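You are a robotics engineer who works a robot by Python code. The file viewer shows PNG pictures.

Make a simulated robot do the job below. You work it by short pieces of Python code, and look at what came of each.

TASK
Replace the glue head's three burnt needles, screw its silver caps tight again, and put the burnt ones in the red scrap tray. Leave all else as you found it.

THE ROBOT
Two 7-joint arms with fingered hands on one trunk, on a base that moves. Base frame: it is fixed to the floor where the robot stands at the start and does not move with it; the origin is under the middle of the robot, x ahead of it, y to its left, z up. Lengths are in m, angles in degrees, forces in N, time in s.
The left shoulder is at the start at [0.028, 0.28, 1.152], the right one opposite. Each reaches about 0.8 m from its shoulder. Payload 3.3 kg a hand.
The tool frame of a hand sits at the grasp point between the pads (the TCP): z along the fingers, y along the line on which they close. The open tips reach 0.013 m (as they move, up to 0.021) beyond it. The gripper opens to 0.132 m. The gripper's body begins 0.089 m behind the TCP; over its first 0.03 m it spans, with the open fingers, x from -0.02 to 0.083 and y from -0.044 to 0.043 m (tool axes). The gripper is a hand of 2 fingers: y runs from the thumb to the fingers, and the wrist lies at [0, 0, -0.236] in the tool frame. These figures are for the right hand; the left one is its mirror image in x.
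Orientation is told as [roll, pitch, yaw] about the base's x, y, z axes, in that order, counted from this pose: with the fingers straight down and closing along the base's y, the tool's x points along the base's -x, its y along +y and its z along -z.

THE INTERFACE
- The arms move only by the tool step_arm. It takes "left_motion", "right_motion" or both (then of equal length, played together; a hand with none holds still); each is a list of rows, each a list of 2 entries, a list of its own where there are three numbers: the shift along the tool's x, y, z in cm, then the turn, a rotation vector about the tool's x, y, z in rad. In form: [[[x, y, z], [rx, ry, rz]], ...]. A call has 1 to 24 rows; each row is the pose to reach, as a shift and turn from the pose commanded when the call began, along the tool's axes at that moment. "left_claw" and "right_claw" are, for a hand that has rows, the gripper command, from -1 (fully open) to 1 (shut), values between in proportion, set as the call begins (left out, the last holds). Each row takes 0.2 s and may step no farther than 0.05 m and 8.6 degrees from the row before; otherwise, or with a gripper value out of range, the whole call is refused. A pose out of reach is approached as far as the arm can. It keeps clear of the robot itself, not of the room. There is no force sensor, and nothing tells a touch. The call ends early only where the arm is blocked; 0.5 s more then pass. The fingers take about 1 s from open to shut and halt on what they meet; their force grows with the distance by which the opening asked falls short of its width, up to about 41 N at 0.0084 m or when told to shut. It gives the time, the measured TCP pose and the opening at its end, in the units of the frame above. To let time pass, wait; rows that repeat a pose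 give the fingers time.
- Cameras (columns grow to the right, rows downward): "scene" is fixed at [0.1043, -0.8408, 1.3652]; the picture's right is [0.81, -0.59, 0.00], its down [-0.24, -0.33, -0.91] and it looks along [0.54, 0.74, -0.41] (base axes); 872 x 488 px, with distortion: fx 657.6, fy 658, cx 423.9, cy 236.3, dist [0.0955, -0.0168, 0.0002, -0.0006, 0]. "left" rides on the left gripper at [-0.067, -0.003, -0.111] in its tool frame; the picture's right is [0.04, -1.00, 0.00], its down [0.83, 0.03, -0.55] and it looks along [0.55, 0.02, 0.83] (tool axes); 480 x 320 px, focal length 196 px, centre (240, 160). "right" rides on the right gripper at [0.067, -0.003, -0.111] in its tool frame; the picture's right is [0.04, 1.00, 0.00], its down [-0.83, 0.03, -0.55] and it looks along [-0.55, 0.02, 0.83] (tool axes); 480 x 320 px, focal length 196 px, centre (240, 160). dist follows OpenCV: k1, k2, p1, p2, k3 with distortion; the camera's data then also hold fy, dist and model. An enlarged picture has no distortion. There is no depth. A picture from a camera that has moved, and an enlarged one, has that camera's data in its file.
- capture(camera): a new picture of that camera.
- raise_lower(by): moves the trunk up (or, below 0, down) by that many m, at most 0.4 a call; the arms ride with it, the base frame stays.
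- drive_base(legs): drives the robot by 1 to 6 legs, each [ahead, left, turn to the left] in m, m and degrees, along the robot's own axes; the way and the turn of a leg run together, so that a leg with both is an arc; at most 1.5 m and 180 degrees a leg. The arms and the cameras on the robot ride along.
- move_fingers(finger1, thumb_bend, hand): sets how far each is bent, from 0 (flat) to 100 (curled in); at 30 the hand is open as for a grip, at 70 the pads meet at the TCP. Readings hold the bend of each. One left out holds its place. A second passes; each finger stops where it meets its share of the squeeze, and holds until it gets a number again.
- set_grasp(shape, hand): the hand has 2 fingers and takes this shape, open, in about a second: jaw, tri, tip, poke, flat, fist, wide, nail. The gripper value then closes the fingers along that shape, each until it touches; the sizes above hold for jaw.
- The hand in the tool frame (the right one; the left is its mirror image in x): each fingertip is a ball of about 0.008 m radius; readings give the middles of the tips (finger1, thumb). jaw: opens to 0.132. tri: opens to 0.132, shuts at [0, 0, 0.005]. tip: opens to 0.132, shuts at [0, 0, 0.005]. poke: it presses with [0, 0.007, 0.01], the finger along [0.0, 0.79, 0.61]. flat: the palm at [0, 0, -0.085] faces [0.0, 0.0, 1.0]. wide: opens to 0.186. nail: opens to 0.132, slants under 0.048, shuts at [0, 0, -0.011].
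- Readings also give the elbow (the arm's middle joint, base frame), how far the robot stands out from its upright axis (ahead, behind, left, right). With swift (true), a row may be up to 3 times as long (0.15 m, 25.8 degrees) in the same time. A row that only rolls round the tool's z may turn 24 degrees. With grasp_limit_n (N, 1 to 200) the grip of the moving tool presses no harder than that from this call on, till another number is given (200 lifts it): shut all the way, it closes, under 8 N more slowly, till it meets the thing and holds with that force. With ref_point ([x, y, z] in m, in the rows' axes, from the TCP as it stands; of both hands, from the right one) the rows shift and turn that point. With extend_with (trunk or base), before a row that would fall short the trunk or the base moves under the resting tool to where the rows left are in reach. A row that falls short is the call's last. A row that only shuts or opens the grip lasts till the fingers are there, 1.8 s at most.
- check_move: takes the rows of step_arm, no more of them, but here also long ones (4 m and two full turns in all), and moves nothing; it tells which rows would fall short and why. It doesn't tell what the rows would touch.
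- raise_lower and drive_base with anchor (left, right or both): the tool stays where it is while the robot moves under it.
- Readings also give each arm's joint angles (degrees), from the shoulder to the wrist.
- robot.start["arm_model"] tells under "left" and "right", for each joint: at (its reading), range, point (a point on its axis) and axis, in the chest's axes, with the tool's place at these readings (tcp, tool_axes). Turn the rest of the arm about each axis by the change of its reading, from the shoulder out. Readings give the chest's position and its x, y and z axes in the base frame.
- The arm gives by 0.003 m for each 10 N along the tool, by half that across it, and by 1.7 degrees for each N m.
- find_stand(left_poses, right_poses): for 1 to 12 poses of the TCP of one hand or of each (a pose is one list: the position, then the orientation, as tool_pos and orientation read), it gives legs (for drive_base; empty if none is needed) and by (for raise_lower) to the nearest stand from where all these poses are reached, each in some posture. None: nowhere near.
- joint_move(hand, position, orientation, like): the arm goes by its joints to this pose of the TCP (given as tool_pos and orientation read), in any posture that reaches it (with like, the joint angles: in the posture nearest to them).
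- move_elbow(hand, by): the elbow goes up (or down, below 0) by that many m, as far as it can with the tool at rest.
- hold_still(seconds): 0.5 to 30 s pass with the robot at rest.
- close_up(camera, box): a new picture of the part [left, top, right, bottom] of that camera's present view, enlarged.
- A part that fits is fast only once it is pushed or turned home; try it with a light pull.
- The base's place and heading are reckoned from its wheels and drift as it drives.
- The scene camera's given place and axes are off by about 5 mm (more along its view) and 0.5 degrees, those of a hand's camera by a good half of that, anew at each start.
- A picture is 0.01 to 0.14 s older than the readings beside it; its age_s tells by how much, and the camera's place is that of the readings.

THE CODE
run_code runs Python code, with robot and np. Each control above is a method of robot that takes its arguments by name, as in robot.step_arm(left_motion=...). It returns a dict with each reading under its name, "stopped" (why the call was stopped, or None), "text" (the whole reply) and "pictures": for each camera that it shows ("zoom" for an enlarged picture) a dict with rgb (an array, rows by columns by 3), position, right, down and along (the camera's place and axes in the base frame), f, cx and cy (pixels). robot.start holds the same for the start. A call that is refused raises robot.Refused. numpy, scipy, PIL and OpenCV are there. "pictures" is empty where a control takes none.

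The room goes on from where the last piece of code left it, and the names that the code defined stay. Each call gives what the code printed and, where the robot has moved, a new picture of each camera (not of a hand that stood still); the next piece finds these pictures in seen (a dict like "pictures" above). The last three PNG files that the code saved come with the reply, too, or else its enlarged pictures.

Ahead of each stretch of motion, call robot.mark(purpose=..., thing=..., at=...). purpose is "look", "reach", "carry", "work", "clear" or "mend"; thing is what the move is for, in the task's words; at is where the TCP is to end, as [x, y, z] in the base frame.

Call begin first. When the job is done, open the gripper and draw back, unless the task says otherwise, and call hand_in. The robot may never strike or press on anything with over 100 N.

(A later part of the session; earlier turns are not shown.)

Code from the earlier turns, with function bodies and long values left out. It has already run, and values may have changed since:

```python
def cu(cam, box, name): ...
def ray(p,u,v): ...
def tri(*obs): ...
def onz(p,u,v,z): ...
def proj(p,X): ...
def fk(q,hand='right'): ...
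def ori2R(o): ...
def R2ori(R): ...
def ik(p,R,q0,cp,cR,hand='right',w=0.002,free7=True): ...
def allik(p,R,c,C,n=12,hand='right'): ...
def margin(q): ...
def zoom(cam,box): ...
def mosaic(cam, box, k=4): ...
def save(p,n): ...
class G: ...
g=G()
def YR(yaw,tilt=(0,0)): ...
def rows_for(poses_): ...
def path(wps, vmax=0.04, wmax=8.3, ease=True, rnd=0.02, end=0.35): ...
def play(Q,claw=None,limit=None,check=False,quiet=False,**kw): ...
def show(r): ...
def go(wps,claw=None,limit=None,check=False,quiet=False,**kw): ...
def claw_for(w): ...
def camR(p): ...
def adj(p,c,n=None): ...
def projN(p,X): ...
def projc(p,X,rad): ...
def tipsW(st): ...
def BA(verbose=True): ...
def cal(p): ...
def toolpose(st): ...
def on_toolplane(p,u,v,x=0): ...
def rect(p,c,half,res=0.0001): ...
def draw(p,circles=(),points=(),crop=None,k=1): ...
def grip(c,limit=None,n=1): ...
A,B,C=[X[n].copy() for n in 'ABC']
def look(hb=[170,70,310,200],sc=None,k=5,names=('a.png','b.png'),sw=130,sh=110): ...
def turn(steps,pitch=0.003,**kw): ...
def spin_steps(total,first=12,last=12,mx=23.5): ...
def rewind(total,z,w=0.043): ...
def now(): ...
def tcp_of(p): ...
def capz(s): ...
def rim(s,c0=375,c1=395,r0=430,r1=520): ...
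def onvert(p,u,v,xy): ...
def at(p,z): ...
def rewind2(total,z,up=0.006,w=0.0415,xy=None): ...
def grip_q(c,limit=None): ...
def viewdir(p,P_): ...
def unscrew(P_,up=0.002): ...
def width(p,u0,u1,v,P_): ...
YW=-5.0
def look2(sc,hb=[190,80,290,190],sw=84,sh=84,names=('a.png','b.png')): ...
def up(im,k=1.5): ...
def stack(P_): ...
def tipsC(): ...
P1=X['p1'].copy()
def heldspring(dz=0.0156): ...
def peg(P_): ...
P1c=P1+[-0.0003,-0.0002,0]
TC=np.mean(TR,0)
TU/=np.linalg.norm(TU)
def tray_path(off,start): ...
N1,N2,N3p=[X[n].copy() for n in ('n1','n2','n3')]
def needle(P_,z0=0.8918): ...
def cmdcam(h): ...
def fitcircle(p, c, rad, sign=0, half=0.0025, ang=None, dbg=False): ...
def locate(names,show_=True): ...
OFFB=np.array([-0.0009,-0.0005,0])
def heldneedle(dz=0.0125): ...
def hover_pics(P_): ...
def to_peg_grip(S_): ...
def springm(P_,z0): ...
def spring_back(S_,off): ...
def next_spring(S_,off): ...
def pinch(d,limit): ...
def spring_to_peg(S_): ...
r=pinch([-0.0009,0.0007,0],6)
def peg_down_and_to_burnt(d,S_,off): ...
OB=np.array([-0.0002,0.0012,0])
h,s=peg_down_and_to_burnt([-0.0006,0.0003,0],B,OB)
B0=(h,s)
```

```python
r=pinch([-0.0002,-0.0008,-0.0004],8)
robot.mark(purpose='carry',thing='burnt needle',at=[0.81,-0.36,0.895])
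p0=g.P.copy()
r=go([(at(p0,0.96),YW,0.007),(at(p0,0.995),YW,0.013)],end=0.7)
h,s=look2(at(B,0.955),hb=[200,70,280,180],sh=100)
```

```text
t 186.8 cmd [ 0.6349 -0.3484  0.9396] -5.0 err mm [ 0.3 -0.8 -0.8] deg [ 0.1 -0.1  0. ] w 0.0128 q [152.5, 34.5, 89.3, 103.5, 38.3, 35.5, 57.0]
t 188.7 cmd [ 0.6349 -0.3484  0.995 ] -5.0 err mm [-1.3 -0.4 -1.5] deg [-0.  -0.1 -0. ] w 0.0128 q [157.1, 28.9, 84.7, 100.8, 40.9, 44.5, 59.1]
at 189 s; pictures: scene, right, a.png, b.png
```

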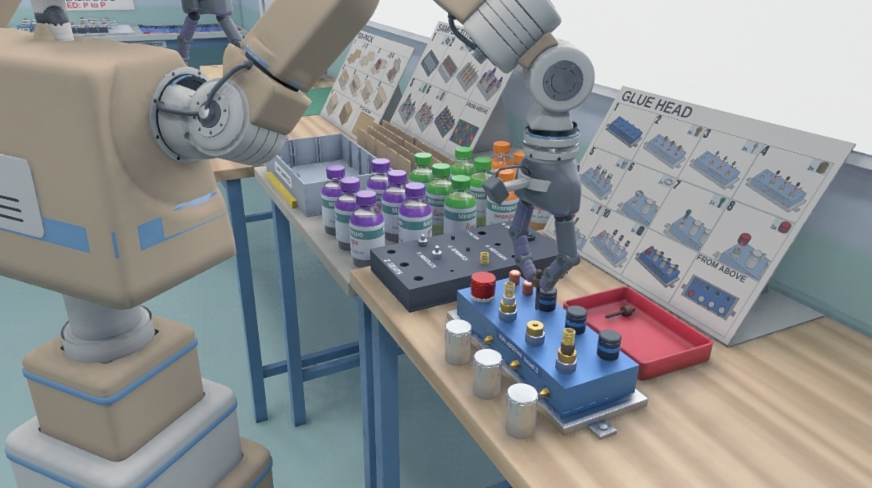

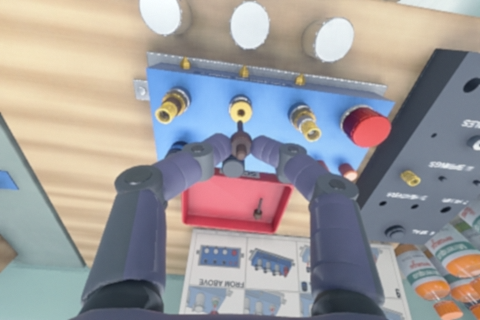

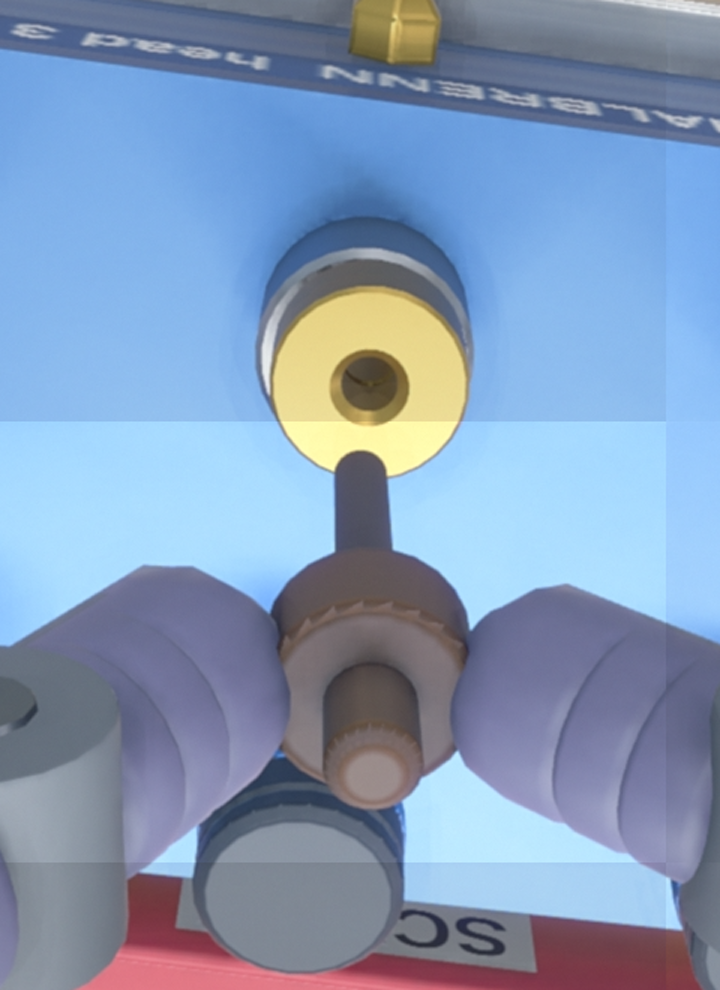

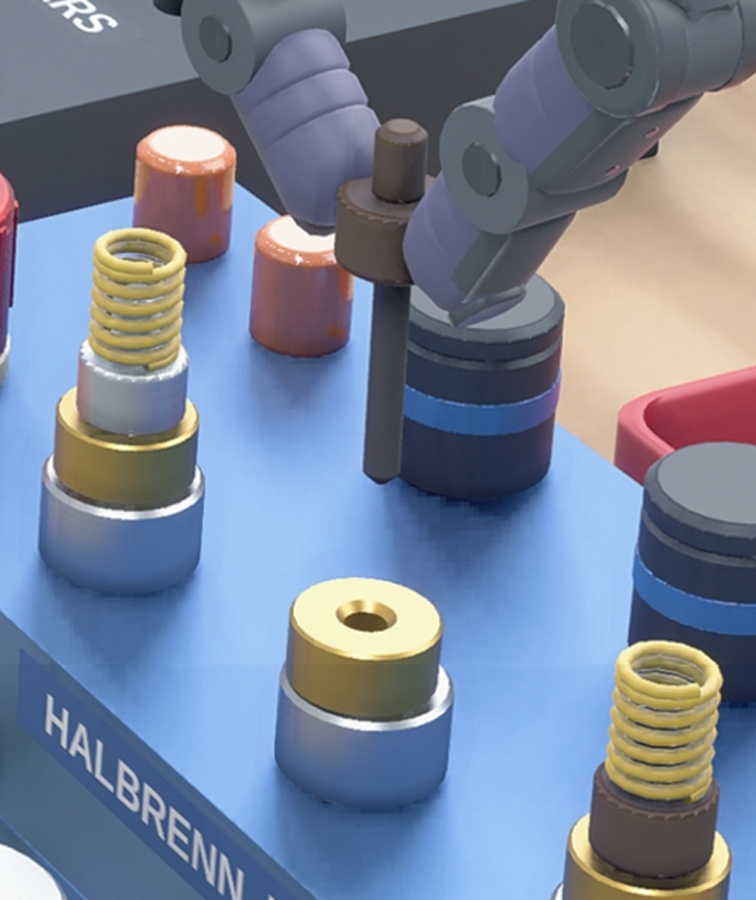

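```python
def to_tray(off):
    fw=np.array([np.cos(np.radians(YW)),np.sin(np.radians(YW)),0]);p0=g.P.copy()
    t=TC+off*TU-0.027*fw;zt=0.854+0.0475
    w=[(at(0.6*p0+0.4*t,1.0),YW,0.04),(at(0.15*p0+0.85*t,0.99),YW,0.04),(at(t,0.96),YW,0.03),(at(t,zt+0.008),YW,0.025),(at(t,zt),YW,0.008)]
    for th in (15,30):
        a=np.radians(th);w.append((at(t+0.044*np.sin(a)*fw,zt-0.0005-0.044*(1-np.cos(a))),YW,0.0115))
    c=go(w,check=True)['text']
    if not c.startswith('every'): print(c);return False
    r=go(w)
    robot.mark(purpose='clear',thing='burnt needle',at=at(g.P,0.95).tolist())
    grip(claw_for(0.027));return True
def to_new(Np):
    T=Np+OFFB
    robot.mark(purpose='reach',thing='new needle',at=at(T,0.9045).tolist())
    p0=g.P.copy()
    w=[(at(p0,0.92),YW,0.02),(at(0.88*p0+0.12*T,0.958),YW,0.035),(at(0.12*p0+0.88*T,0.962),YW,0.045),(at(T,0.935),YW,0.025),(at(T,0.9048),YW,0.01)]
    c=go(w,check=True)['text']
    if not c.startswith('every'): print(c);return None,None
    r=go(w)
    d=locate(['s1','s2','s3','h1','h2','fil'])
    h,s=look2(at(Np,0.905),names=None)
    save(draw(h,needle(T),tipsC()),'a.png');save(draw(s,needle(Np),tipsC(),k=2),'b.png');return h,s
if to_tray(0.0): h,s=to_new(N2)
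```

```text
t 191.2 cmd [ 0.8128 -0.3602  0.8951] -5.0 err mm [ 0.1 -0.1  0.7] deg [ 0.1 -0.  -0. ] w 0.013 q [135.3, 54.6, 126.1, 52.7, 29.8, 57.8, 79.5]
t 192.1 cmd [ 0.8128 -0.3602  0.8951] -5.0 err mm [-0.3 -0.8 -1.3] deg [ 0.1 -0.1  0. ] w 0.0278 q [135.2, 54.7, 126.1, 52.7, 29.8, 57.5, 79.5]
t 195.4 cmd [ 0.6938 -0.0684  0.9048] -5.0 err mm [-0.1 -0.3 -1. ] deg [ 0.1 -0.  -0. ] w 0.0285 q [140.6, -1.4, 129.5, 128.7, 33.8, 18.9, 93.6]
s1 [ 0.16 -0.38  0.  ] 7.76 1.0
s2 [0.37 0.28 0.  ] 7.76 0.96
s3 [0.09 0.43 0.  ] 7.76 1.0
h1 [ 1.18 -0.52  0.  ] 5.72 1.0
h2 [ 1.1  -0.07  0.  ] 5.72 1.0
fil [1.2  0.16 0.  ] 7.72 0.98
hand offset mm [-0.13 -0.04 -0.78] deg [ 0.02 -0.03  0.01] res [ 0.2 -0.5  0.7  0.8 -0.6  0.1  0.1 -0.4 -0.3  0.2 -0.  -0.1]
at 195 s; pictures: scene, right, a.png, b.png
```

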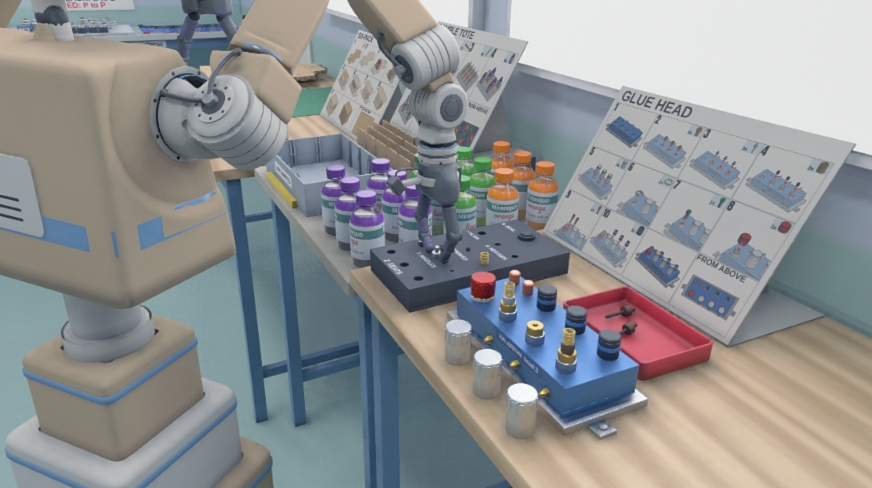

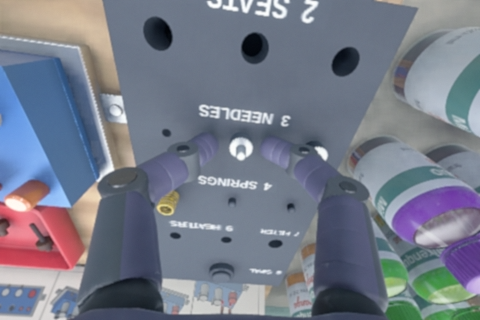

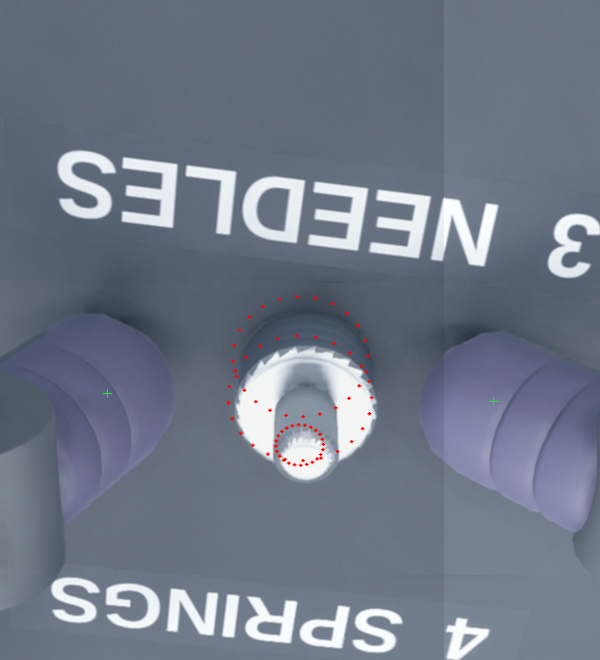

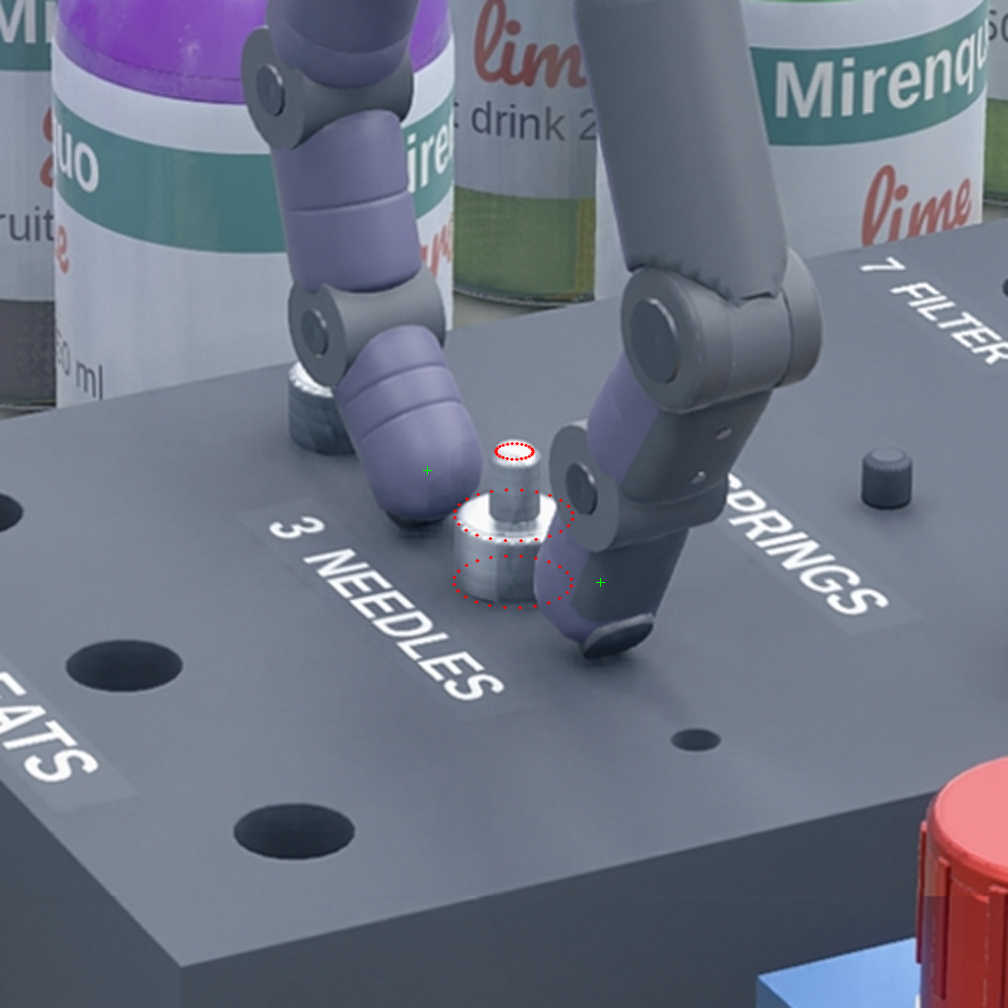

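```python
def draw_new(d):
    r=pinch(d,8)
    robot.mark(purpose='carry',thing='new needle',at=at(TARGET,0.94).tolist())
    p0=g.P.copy()
    r=go([(at(p0,0.925),YW,0.006),(at(p0,0.958),YW,0.012)],end=0.7)
    h,s=look2(at(p0,0.925),hb=[200,80,280,180],names=None)
    save(draw(h,heldneedle()),'a.png');save(draw(s,heldneedle()),'b.png');return h,s
TARGET=B
h,s=draw_new([0.0008,0.0006,0])
```

```text
t 197.6 cmd [ 0.6946 -0.0678  0.9048] -5.0 err mm [ 0.4  0.6 -0.7] deg [ 0.1 -0.1  0. ] w 0.0126 q [140.4, -1.5, 129.7, 128.5, 33.8, 18.8, 93.9]
t 199.4 cmd [ 0.6946 -0.0678  0.958 ] -5.0 err mm [-0.8 -1.3  0.5] deg [-0.  -0.1 -0. ] w 0.0125 q [146.9, -6.7, 123.6, 127.7, 37.9, 29.4, 94.6]
at 199 s; pictures: scene, right, a.png, b.png
```

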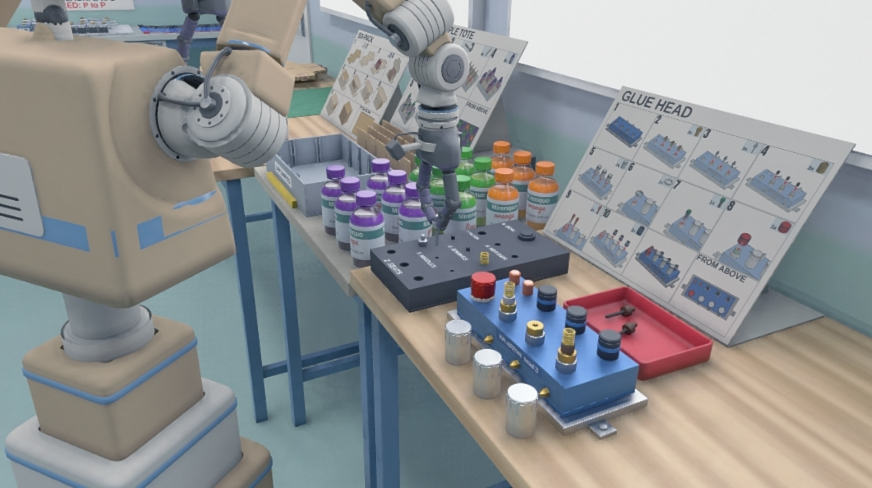

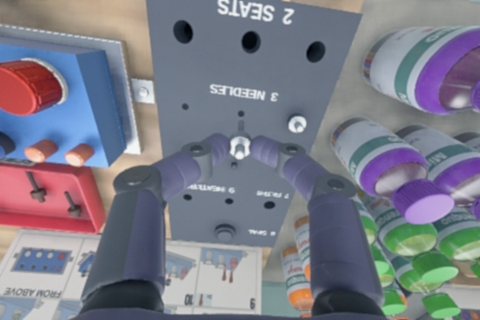

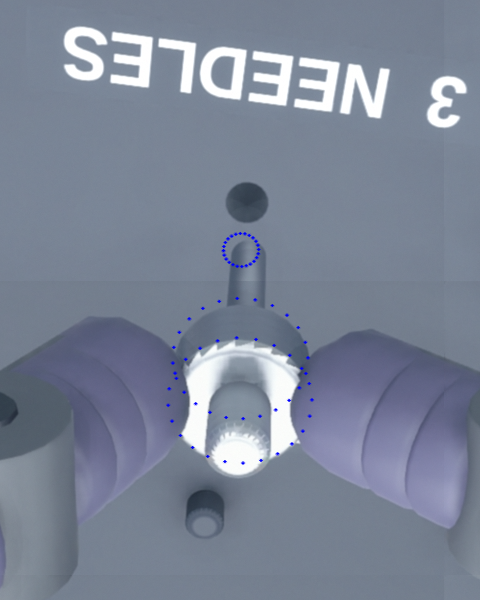

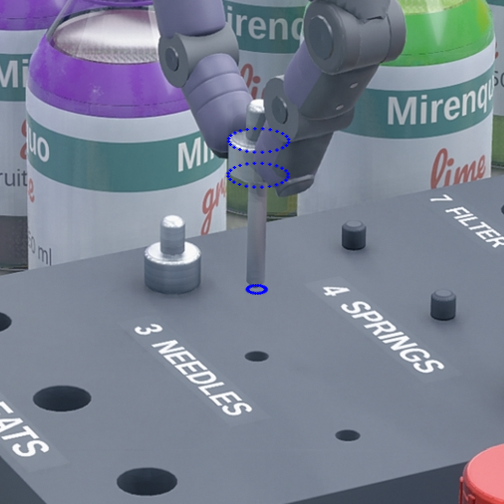

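```python
def needle_to(S_,off):
    p0=g.P.copy();T=S_+off
    r=go([(at(0.9*p0+0.1*T,0.995),YW,0.03),(at(0.6*p0+0.4*T,1.022),YW,0.04),(at(0.08*p0+0.92*T,1.022),YW,0.04),(at(T,1.008),YW,0.02),(at(T,0.979),YW,0.011)])
    return hover_pics(S_)
h,s=needle_to(B,np.array([-0.0002,0.0005,0]))
```

```text
t 202.4 cmd [ 0.6351 -0.3483  0.979 ] -5.0 err mm [ 0.2  0.9 -0.4] deg [ 0.1 -0.1  0. ] w 0.0125 q [154.4, 30.6, 85.1, 101.7, 42.4, 41.2, 59.2]
at 202 s; pictures: scene, right, a.png, b.png
```

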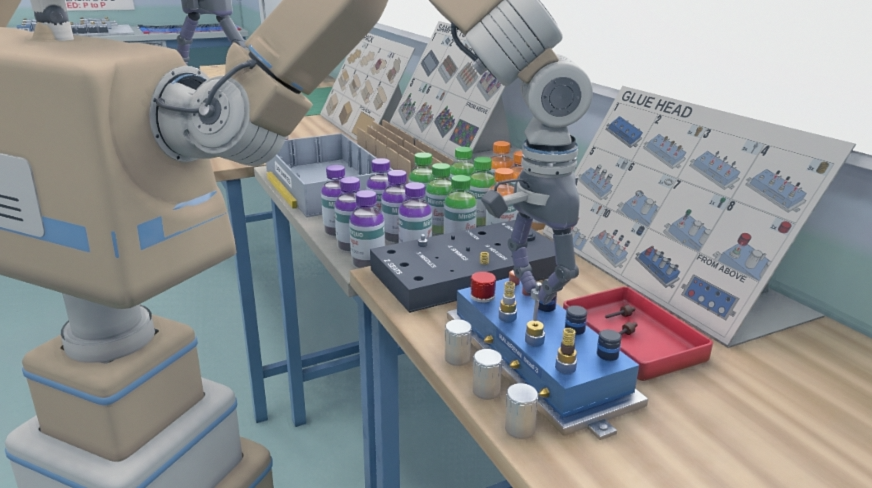

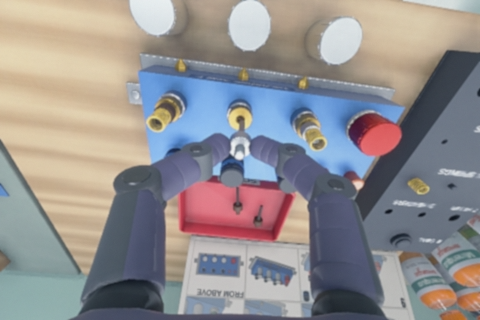

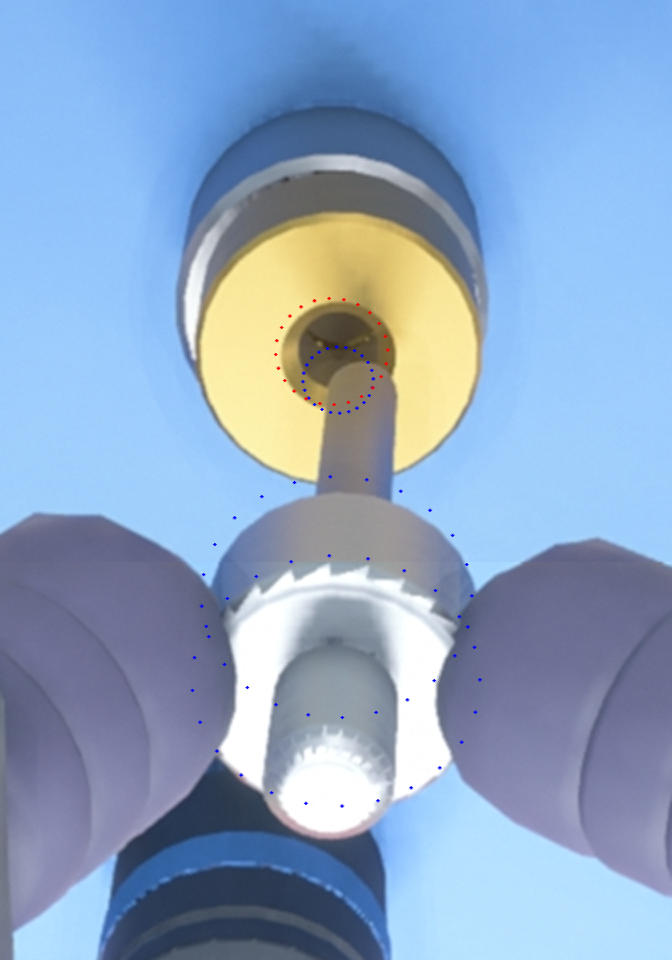

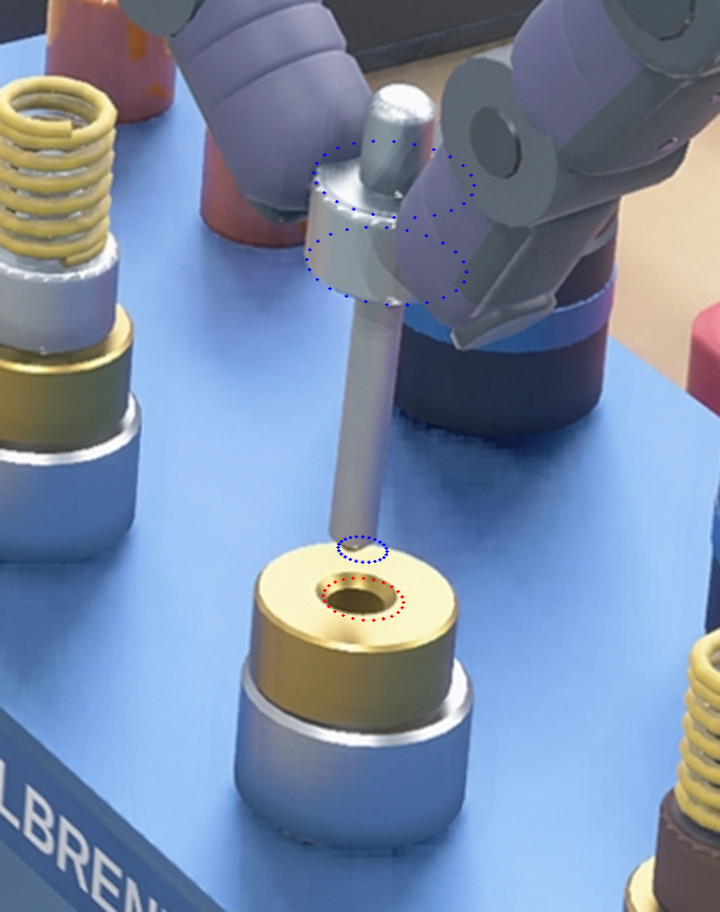

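```python
def insert(S_,e1,e2,zend=0.9385):
    robot.mark(purpose='work',thing='new needle',at=at(S_,zend).tolist())
    a=g.P+np.r_[e1,0];b=g.P+np.r_[e2,0]
    r=go([(at(a,0.977),YW,0.0025),(at(a,0.970),YW,0.0035)],end=0.8)
    h,s=look2(at(S_,0.945),hb=[212,90,268,170],sw=60,sh=76)
    return a,b,h,s
a_,b_,h,s=insert(B,[-0.00065,-0.0015],[-0.0005,-0.0005])
```

```text
t 203.7 cmd [ 0.6345 -0.3498  0.97  ] -5.0 err mm [-0.2 -0.2 -1. ] deg [ 0.1 -0.1  0. ] w 0.0095 q [153.7, 31.8, 85.7, 101.8, 42.1, 39.9, 58.8]
at 204 s; pictures: scene, right, a.png, b.png
```

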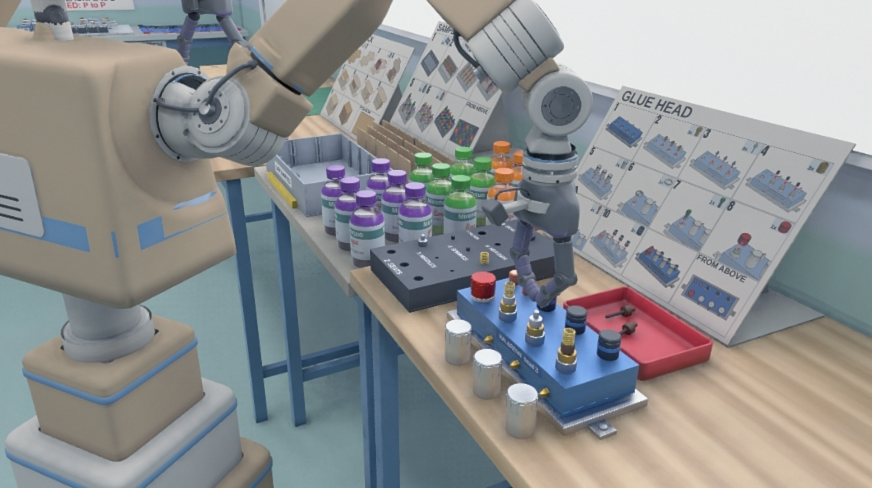

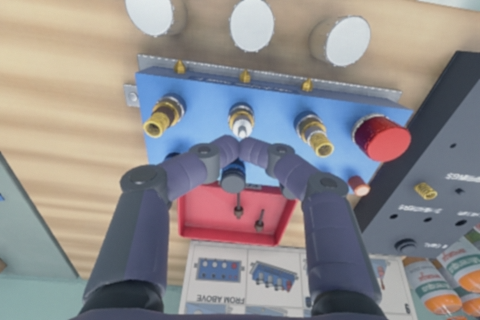

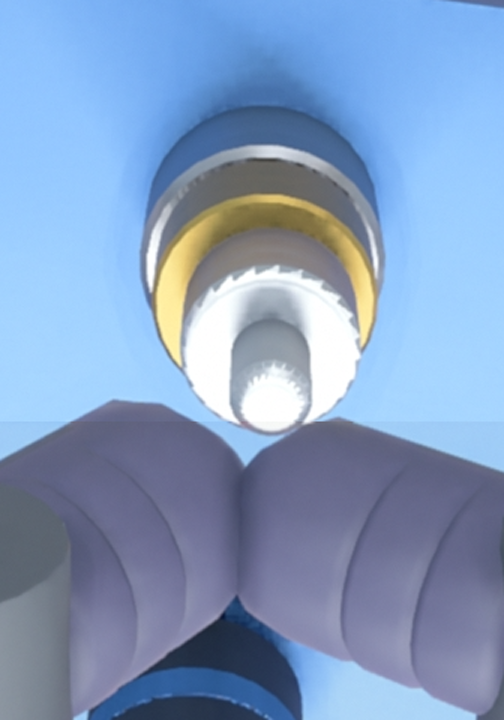

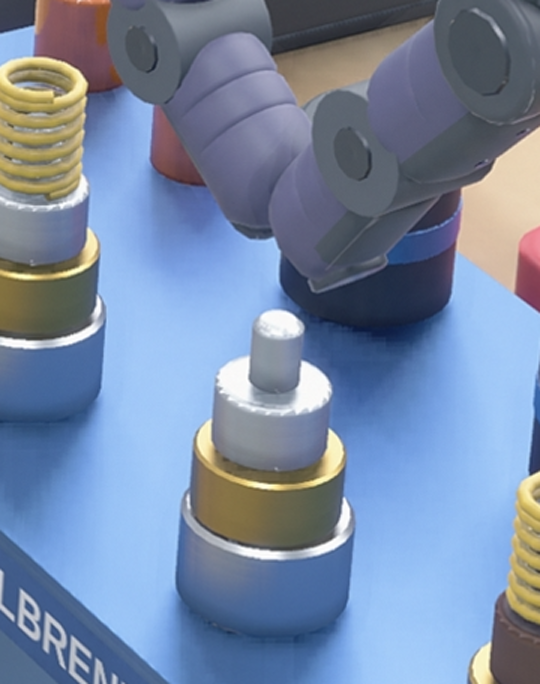

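```python
h,s=look2(at(B,0.935),names=None)
save(np.hstack([up(B0[1]['rgb'][150:420,160:350],3),up(s['rgb'][150:420,160:350],3)]),'a.png')
```

```text
at 204 s; pictures: a.png
```

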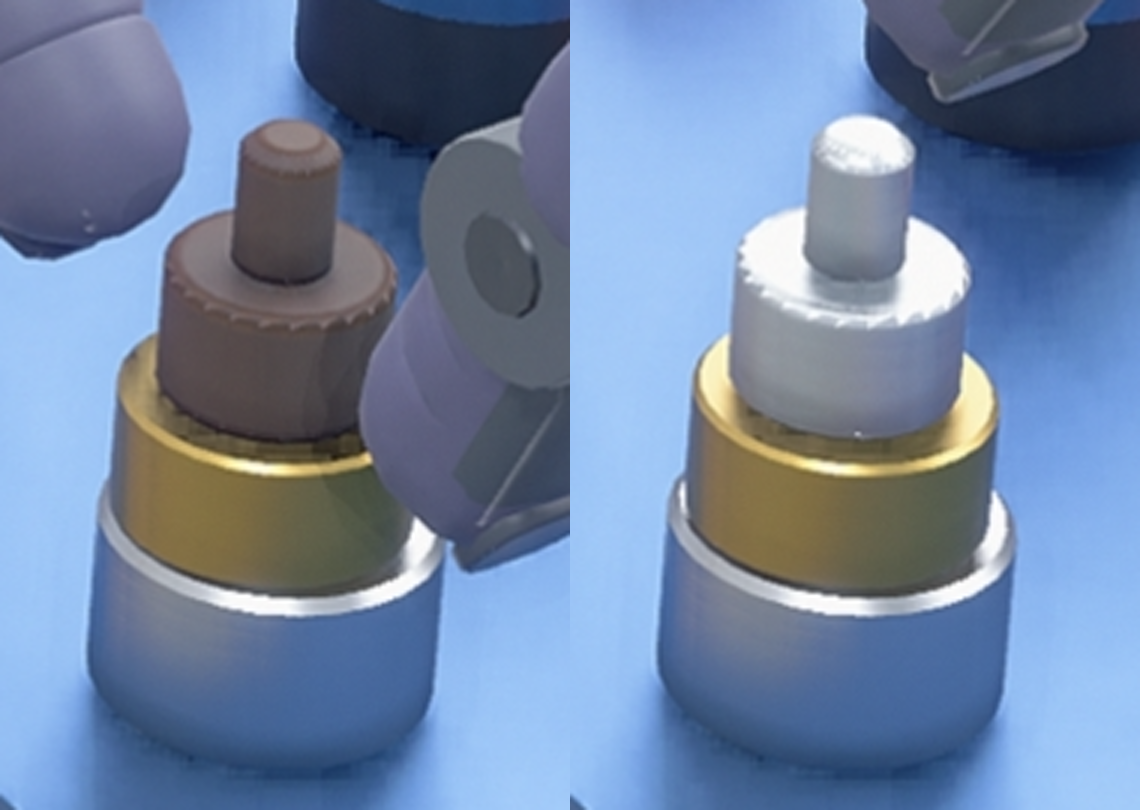

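```python
def to_peg_grip(claw=None,off=(0,0,0)):
    T=P1c+np.array(off)
    robot.mark(purpose='reach',thing='spring',at=at(T,0.908).tolist())
    p0=g.P.copy()
    w=([(at(p0,0.968),YW,0.014)] if p0[2]<0.96 else [])+[(at(0.95*p0+0.05*T,0.987),YW,0.022),(at(0.6*p0+0.4*T,0.987),YW,0.04),(at(0.12*p0+0.88*T,0.962),YW,0.045),(at(T,0.935),YW,0.025),(at(T,0.908),YW,0.01)]
    r=go(w,claw=claw)
    h,s=look2(at(P1,0.905),names=None)
    save(draw(h,springm(g.P,0.8918),tipsC()),'a.png');save(draw(s,springm(g.P,0.8918),tipsC(),k=2),'b.png');return h,s
h,s=to_peg_grip(claw=claw_for(0.028),off=(-0.0005,0.0002,0))
```

```text
t 206.7 cmd [ 0.7424 -0.129   0.908 ] -5.0 err mm [ 0.8 -0.2 -1.5] deg [ 0.1 -0.  -0. ] w 0.0286 q [135.5, 8.5, 121.9, 113.2, 39.0, 25.7, 91.7]
at 207 s; pictures: scene, right, a.png, b.png
```

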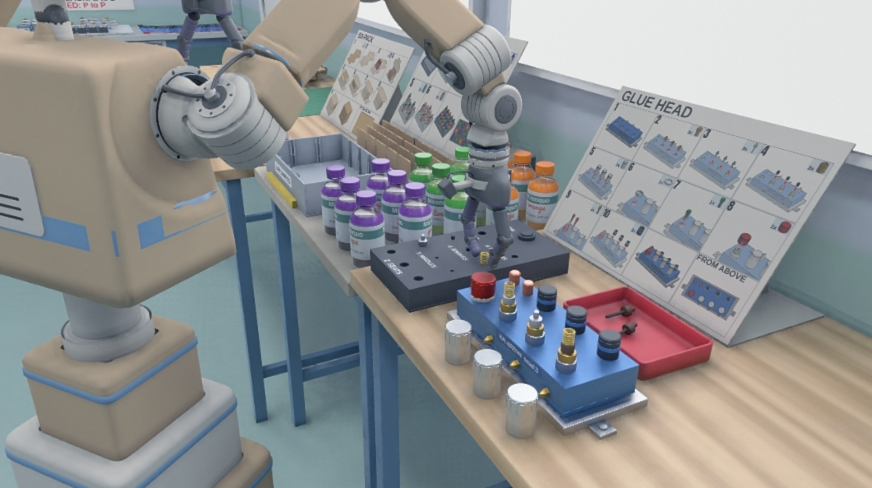

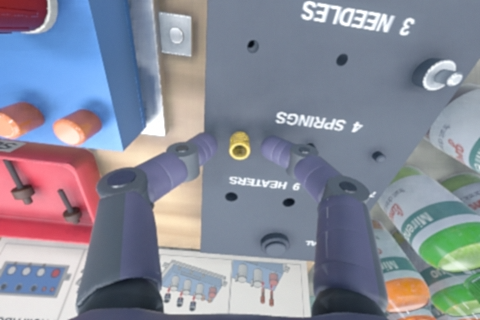

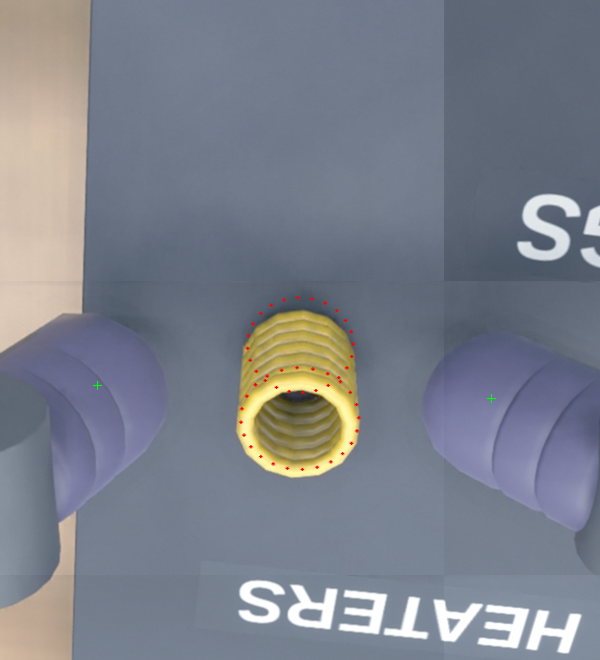

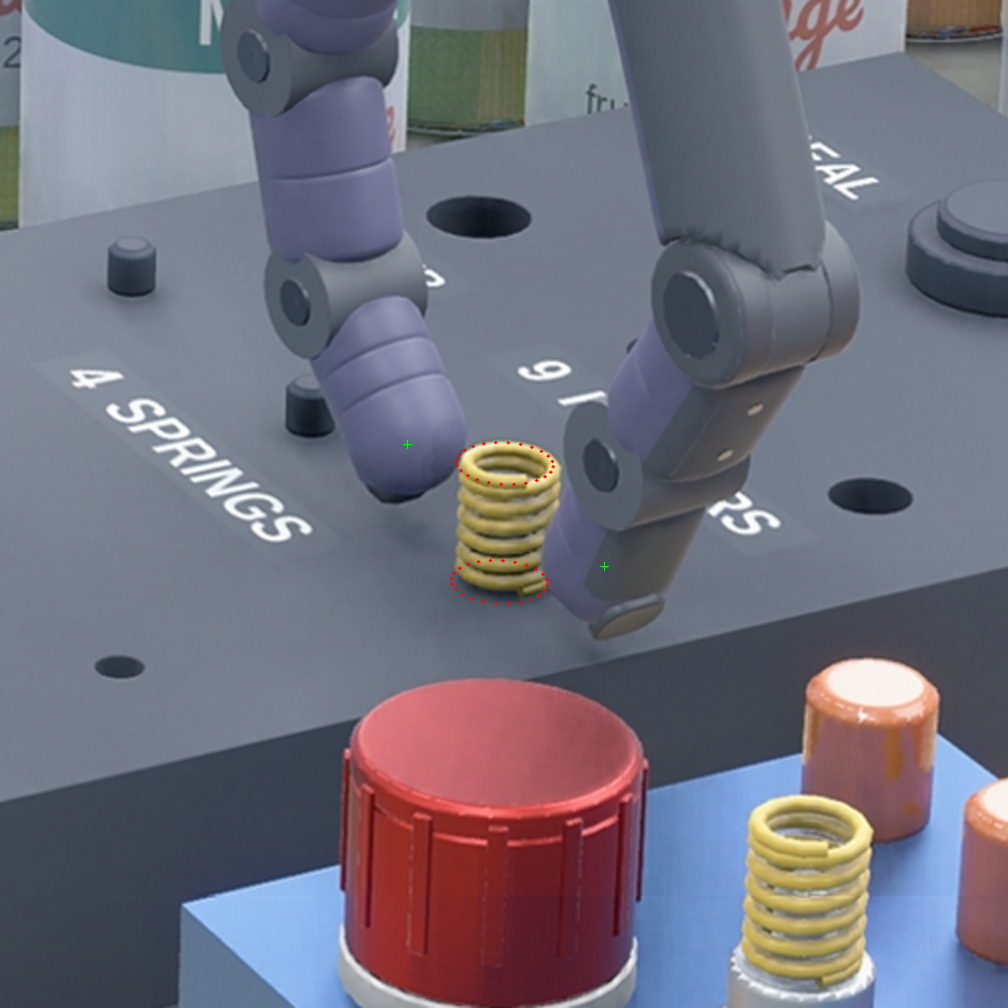

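```python
def spring_back(S_,off,d):
    pinch(d,6)
    robot.mark(purpose='carry',thing='spring',at=at(S_,0.953).tolist())
    p0=g.P.copy();T=S_+off
    r=go([(at(p0,0.92),YW,0.007),(at(p0,0.945),YW,0.022),(at(0.72*p0+0.28*T,0.988),YW,0.04),(at(0.06*p0+0.94*T,0.992),YW,0.04),(at(T,0.981),YW,0.014),(at(T,0.967),YW,0.009)])
    h,s=look2(at(S_,0.95),hb=[212,100,268,170],sw=60,sh=70,names=None)
    m=[(at(S_,0.9372),0.008),(at(S_,0.9468),0.0025)]+heldspring()
    save(draw(h,m,k=2),'a.png');save(draw(s,m,k=2),'b.png');return h,s
h,s=spring_back(B,np.array([-0.0002,0.0006,0]),[0.0007,-0.0002,0])
```

```text
t 208.7 cmd [ 0.7431 -0.1292  0.908 ] -5.0 err mm [ 1.3 -0.9 -0.4] deg [ 0.1 -0.1  0. ] w 0.0102 q [135.4, 8.7, 121.8, 112.8, 39.1, 25.8, 91.8]
t 211.6 cmd [ 0.6351 -0.3482  0.967 ] -5.0 err mm [-1.4 -1.7  0.2] deg [ 0.1 -0.1  0. ] w 0.0102 q [153.4, 32.0, 85.8, 102.1, 42.1, 39.3, 58.7]
at 212 s; pictures: scene, right, a.png, b.png
```

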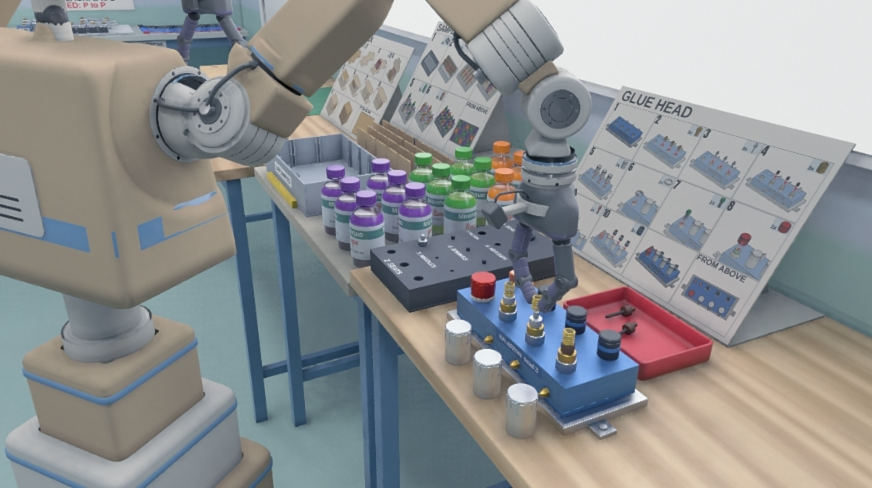

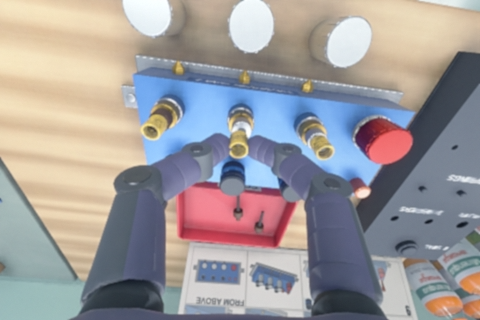

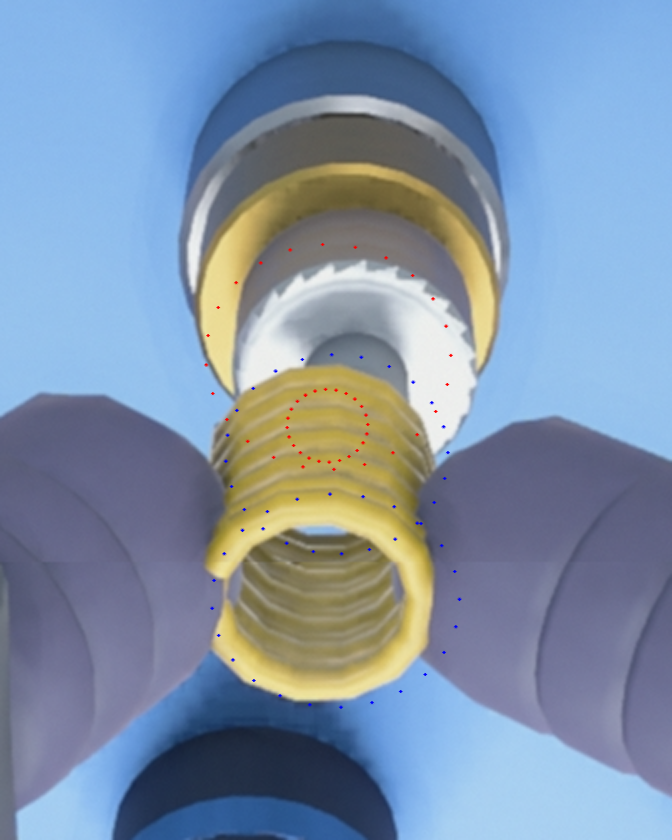

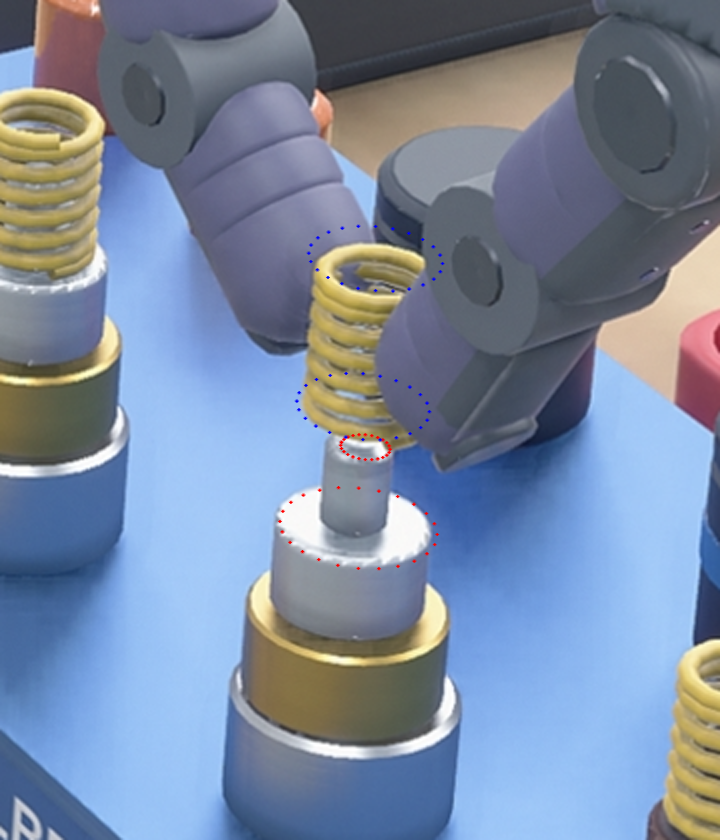

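```python
r=go([(g.P+[0.0016,0.0021,-0.0005],YW)])
def spring_pics(S_):
    h,s=look2(at(S_,0.95),hb=[212,100,268,170],sw=60,sh=70,names=None)
    save(up(h['rgb'],2),'a.png');save(up(s['rgb'],2),'b.png');return h,s
h,s=spring_pics(B)
```

```text
t 212.1 cmd [ 0.6367 -0.3461  0.9665] -5.0 err mm [-1.1 -0.7  0. ] deg [ 0.1 -0.1  0. ] w 0.0102 q [153.1, 31.8, 86.3, 102.3, 42.0, 39.2, 59.0]
at 212 s; pictures: scene, a.png, b.png
```

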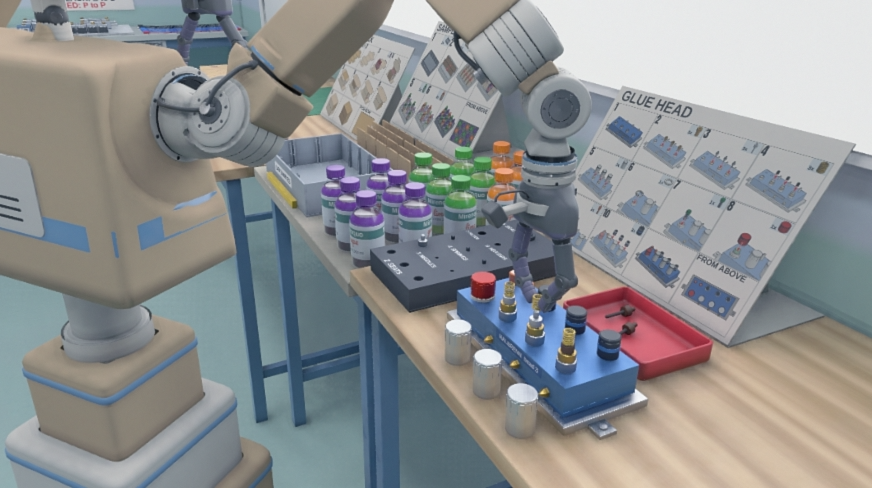

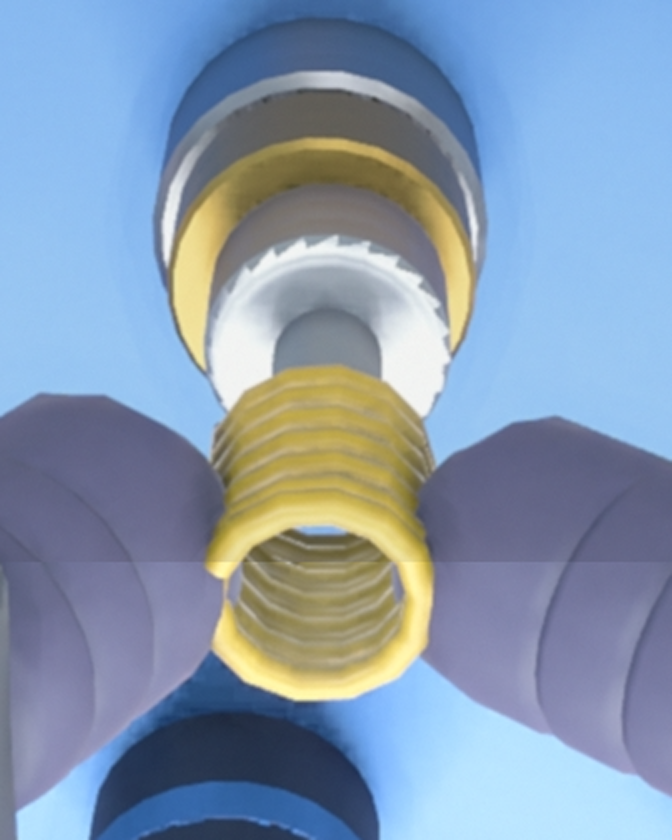

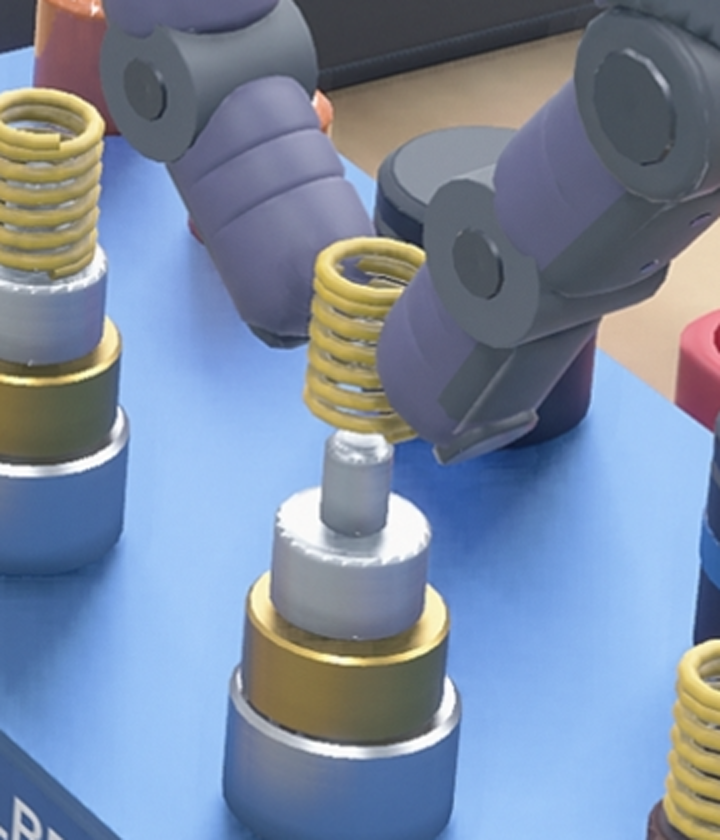

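```python
T=g.P+[-0.0002,0.0003,0]
r=go([(at(T,0.9535),YW,0.0045)])
h,s=look2(at(B,0.945))
```

```text
t 213.2 cmd [ 0.6365 -0.3458  0.9535] -5.0 err mm [-0.4 -1.   0.1] deg [ 0.1 -0.1  0. ] w 0.0102 q [151.9, 32.9, 87.4, 102.9, 41.6, 37.1, 58.6]
at 213 s; pictures: scene, right, a.png, b.png
```

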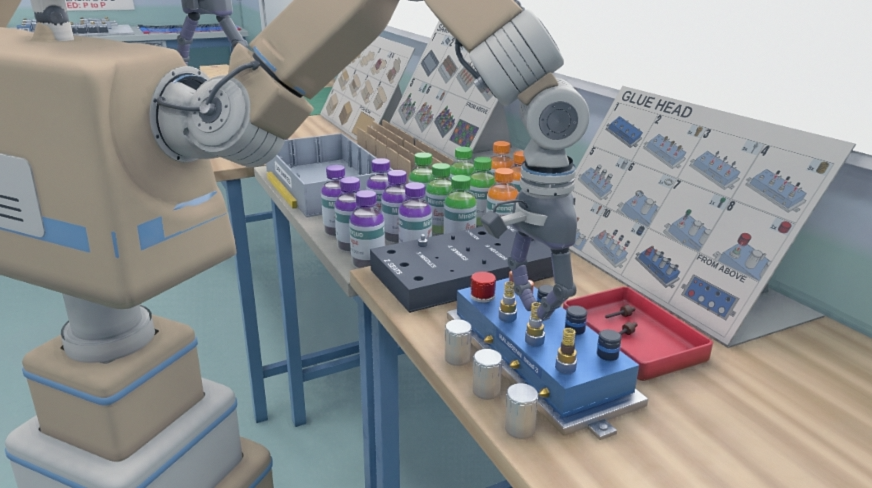

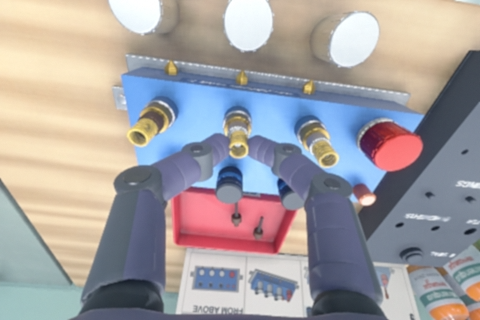

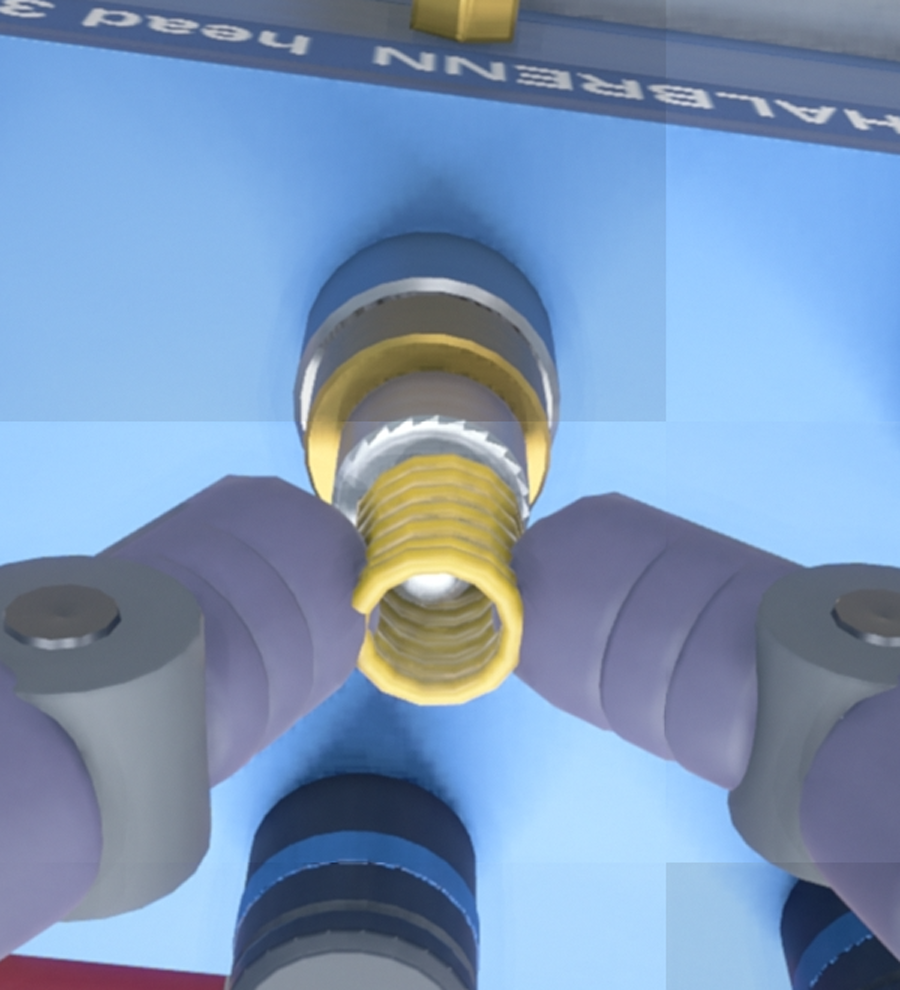

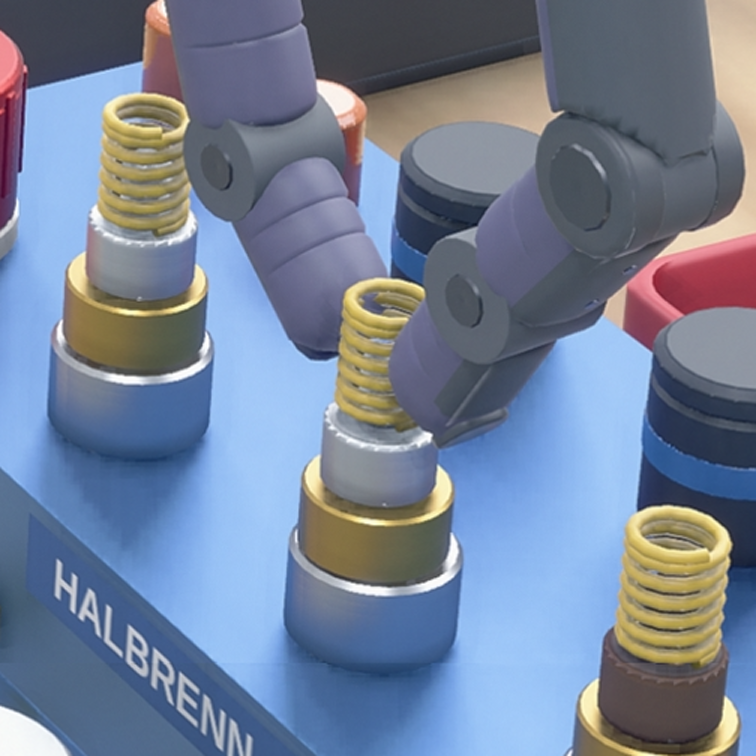

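```python
h,s=next_spring(A,np.array([0.0003,0.0008,0]))
```

```text
t 214.2 cmd [ 0.6365 -0.3458  0.9535] -5.0 err mm [-0.3 -1.   0. ] deg [ 0.1 -0.1  0. ] w 0.0278 q [151.9, 32.9, 87.4, 102.9, 41.6, 37.1, 58.6]
t 216.5 cmd [ 0.625  -0.4091  0.954 ] -5.0 err mm [ 1.3 -1.  -1.3] deg [ 0.1 -0.1  0. ] w 0.028 q [157.0, 43.4, 80.7, 87.7, 45.3, 42.5, 59.5]
at 216 s; pictures: scene, right, a.png, b.png
```

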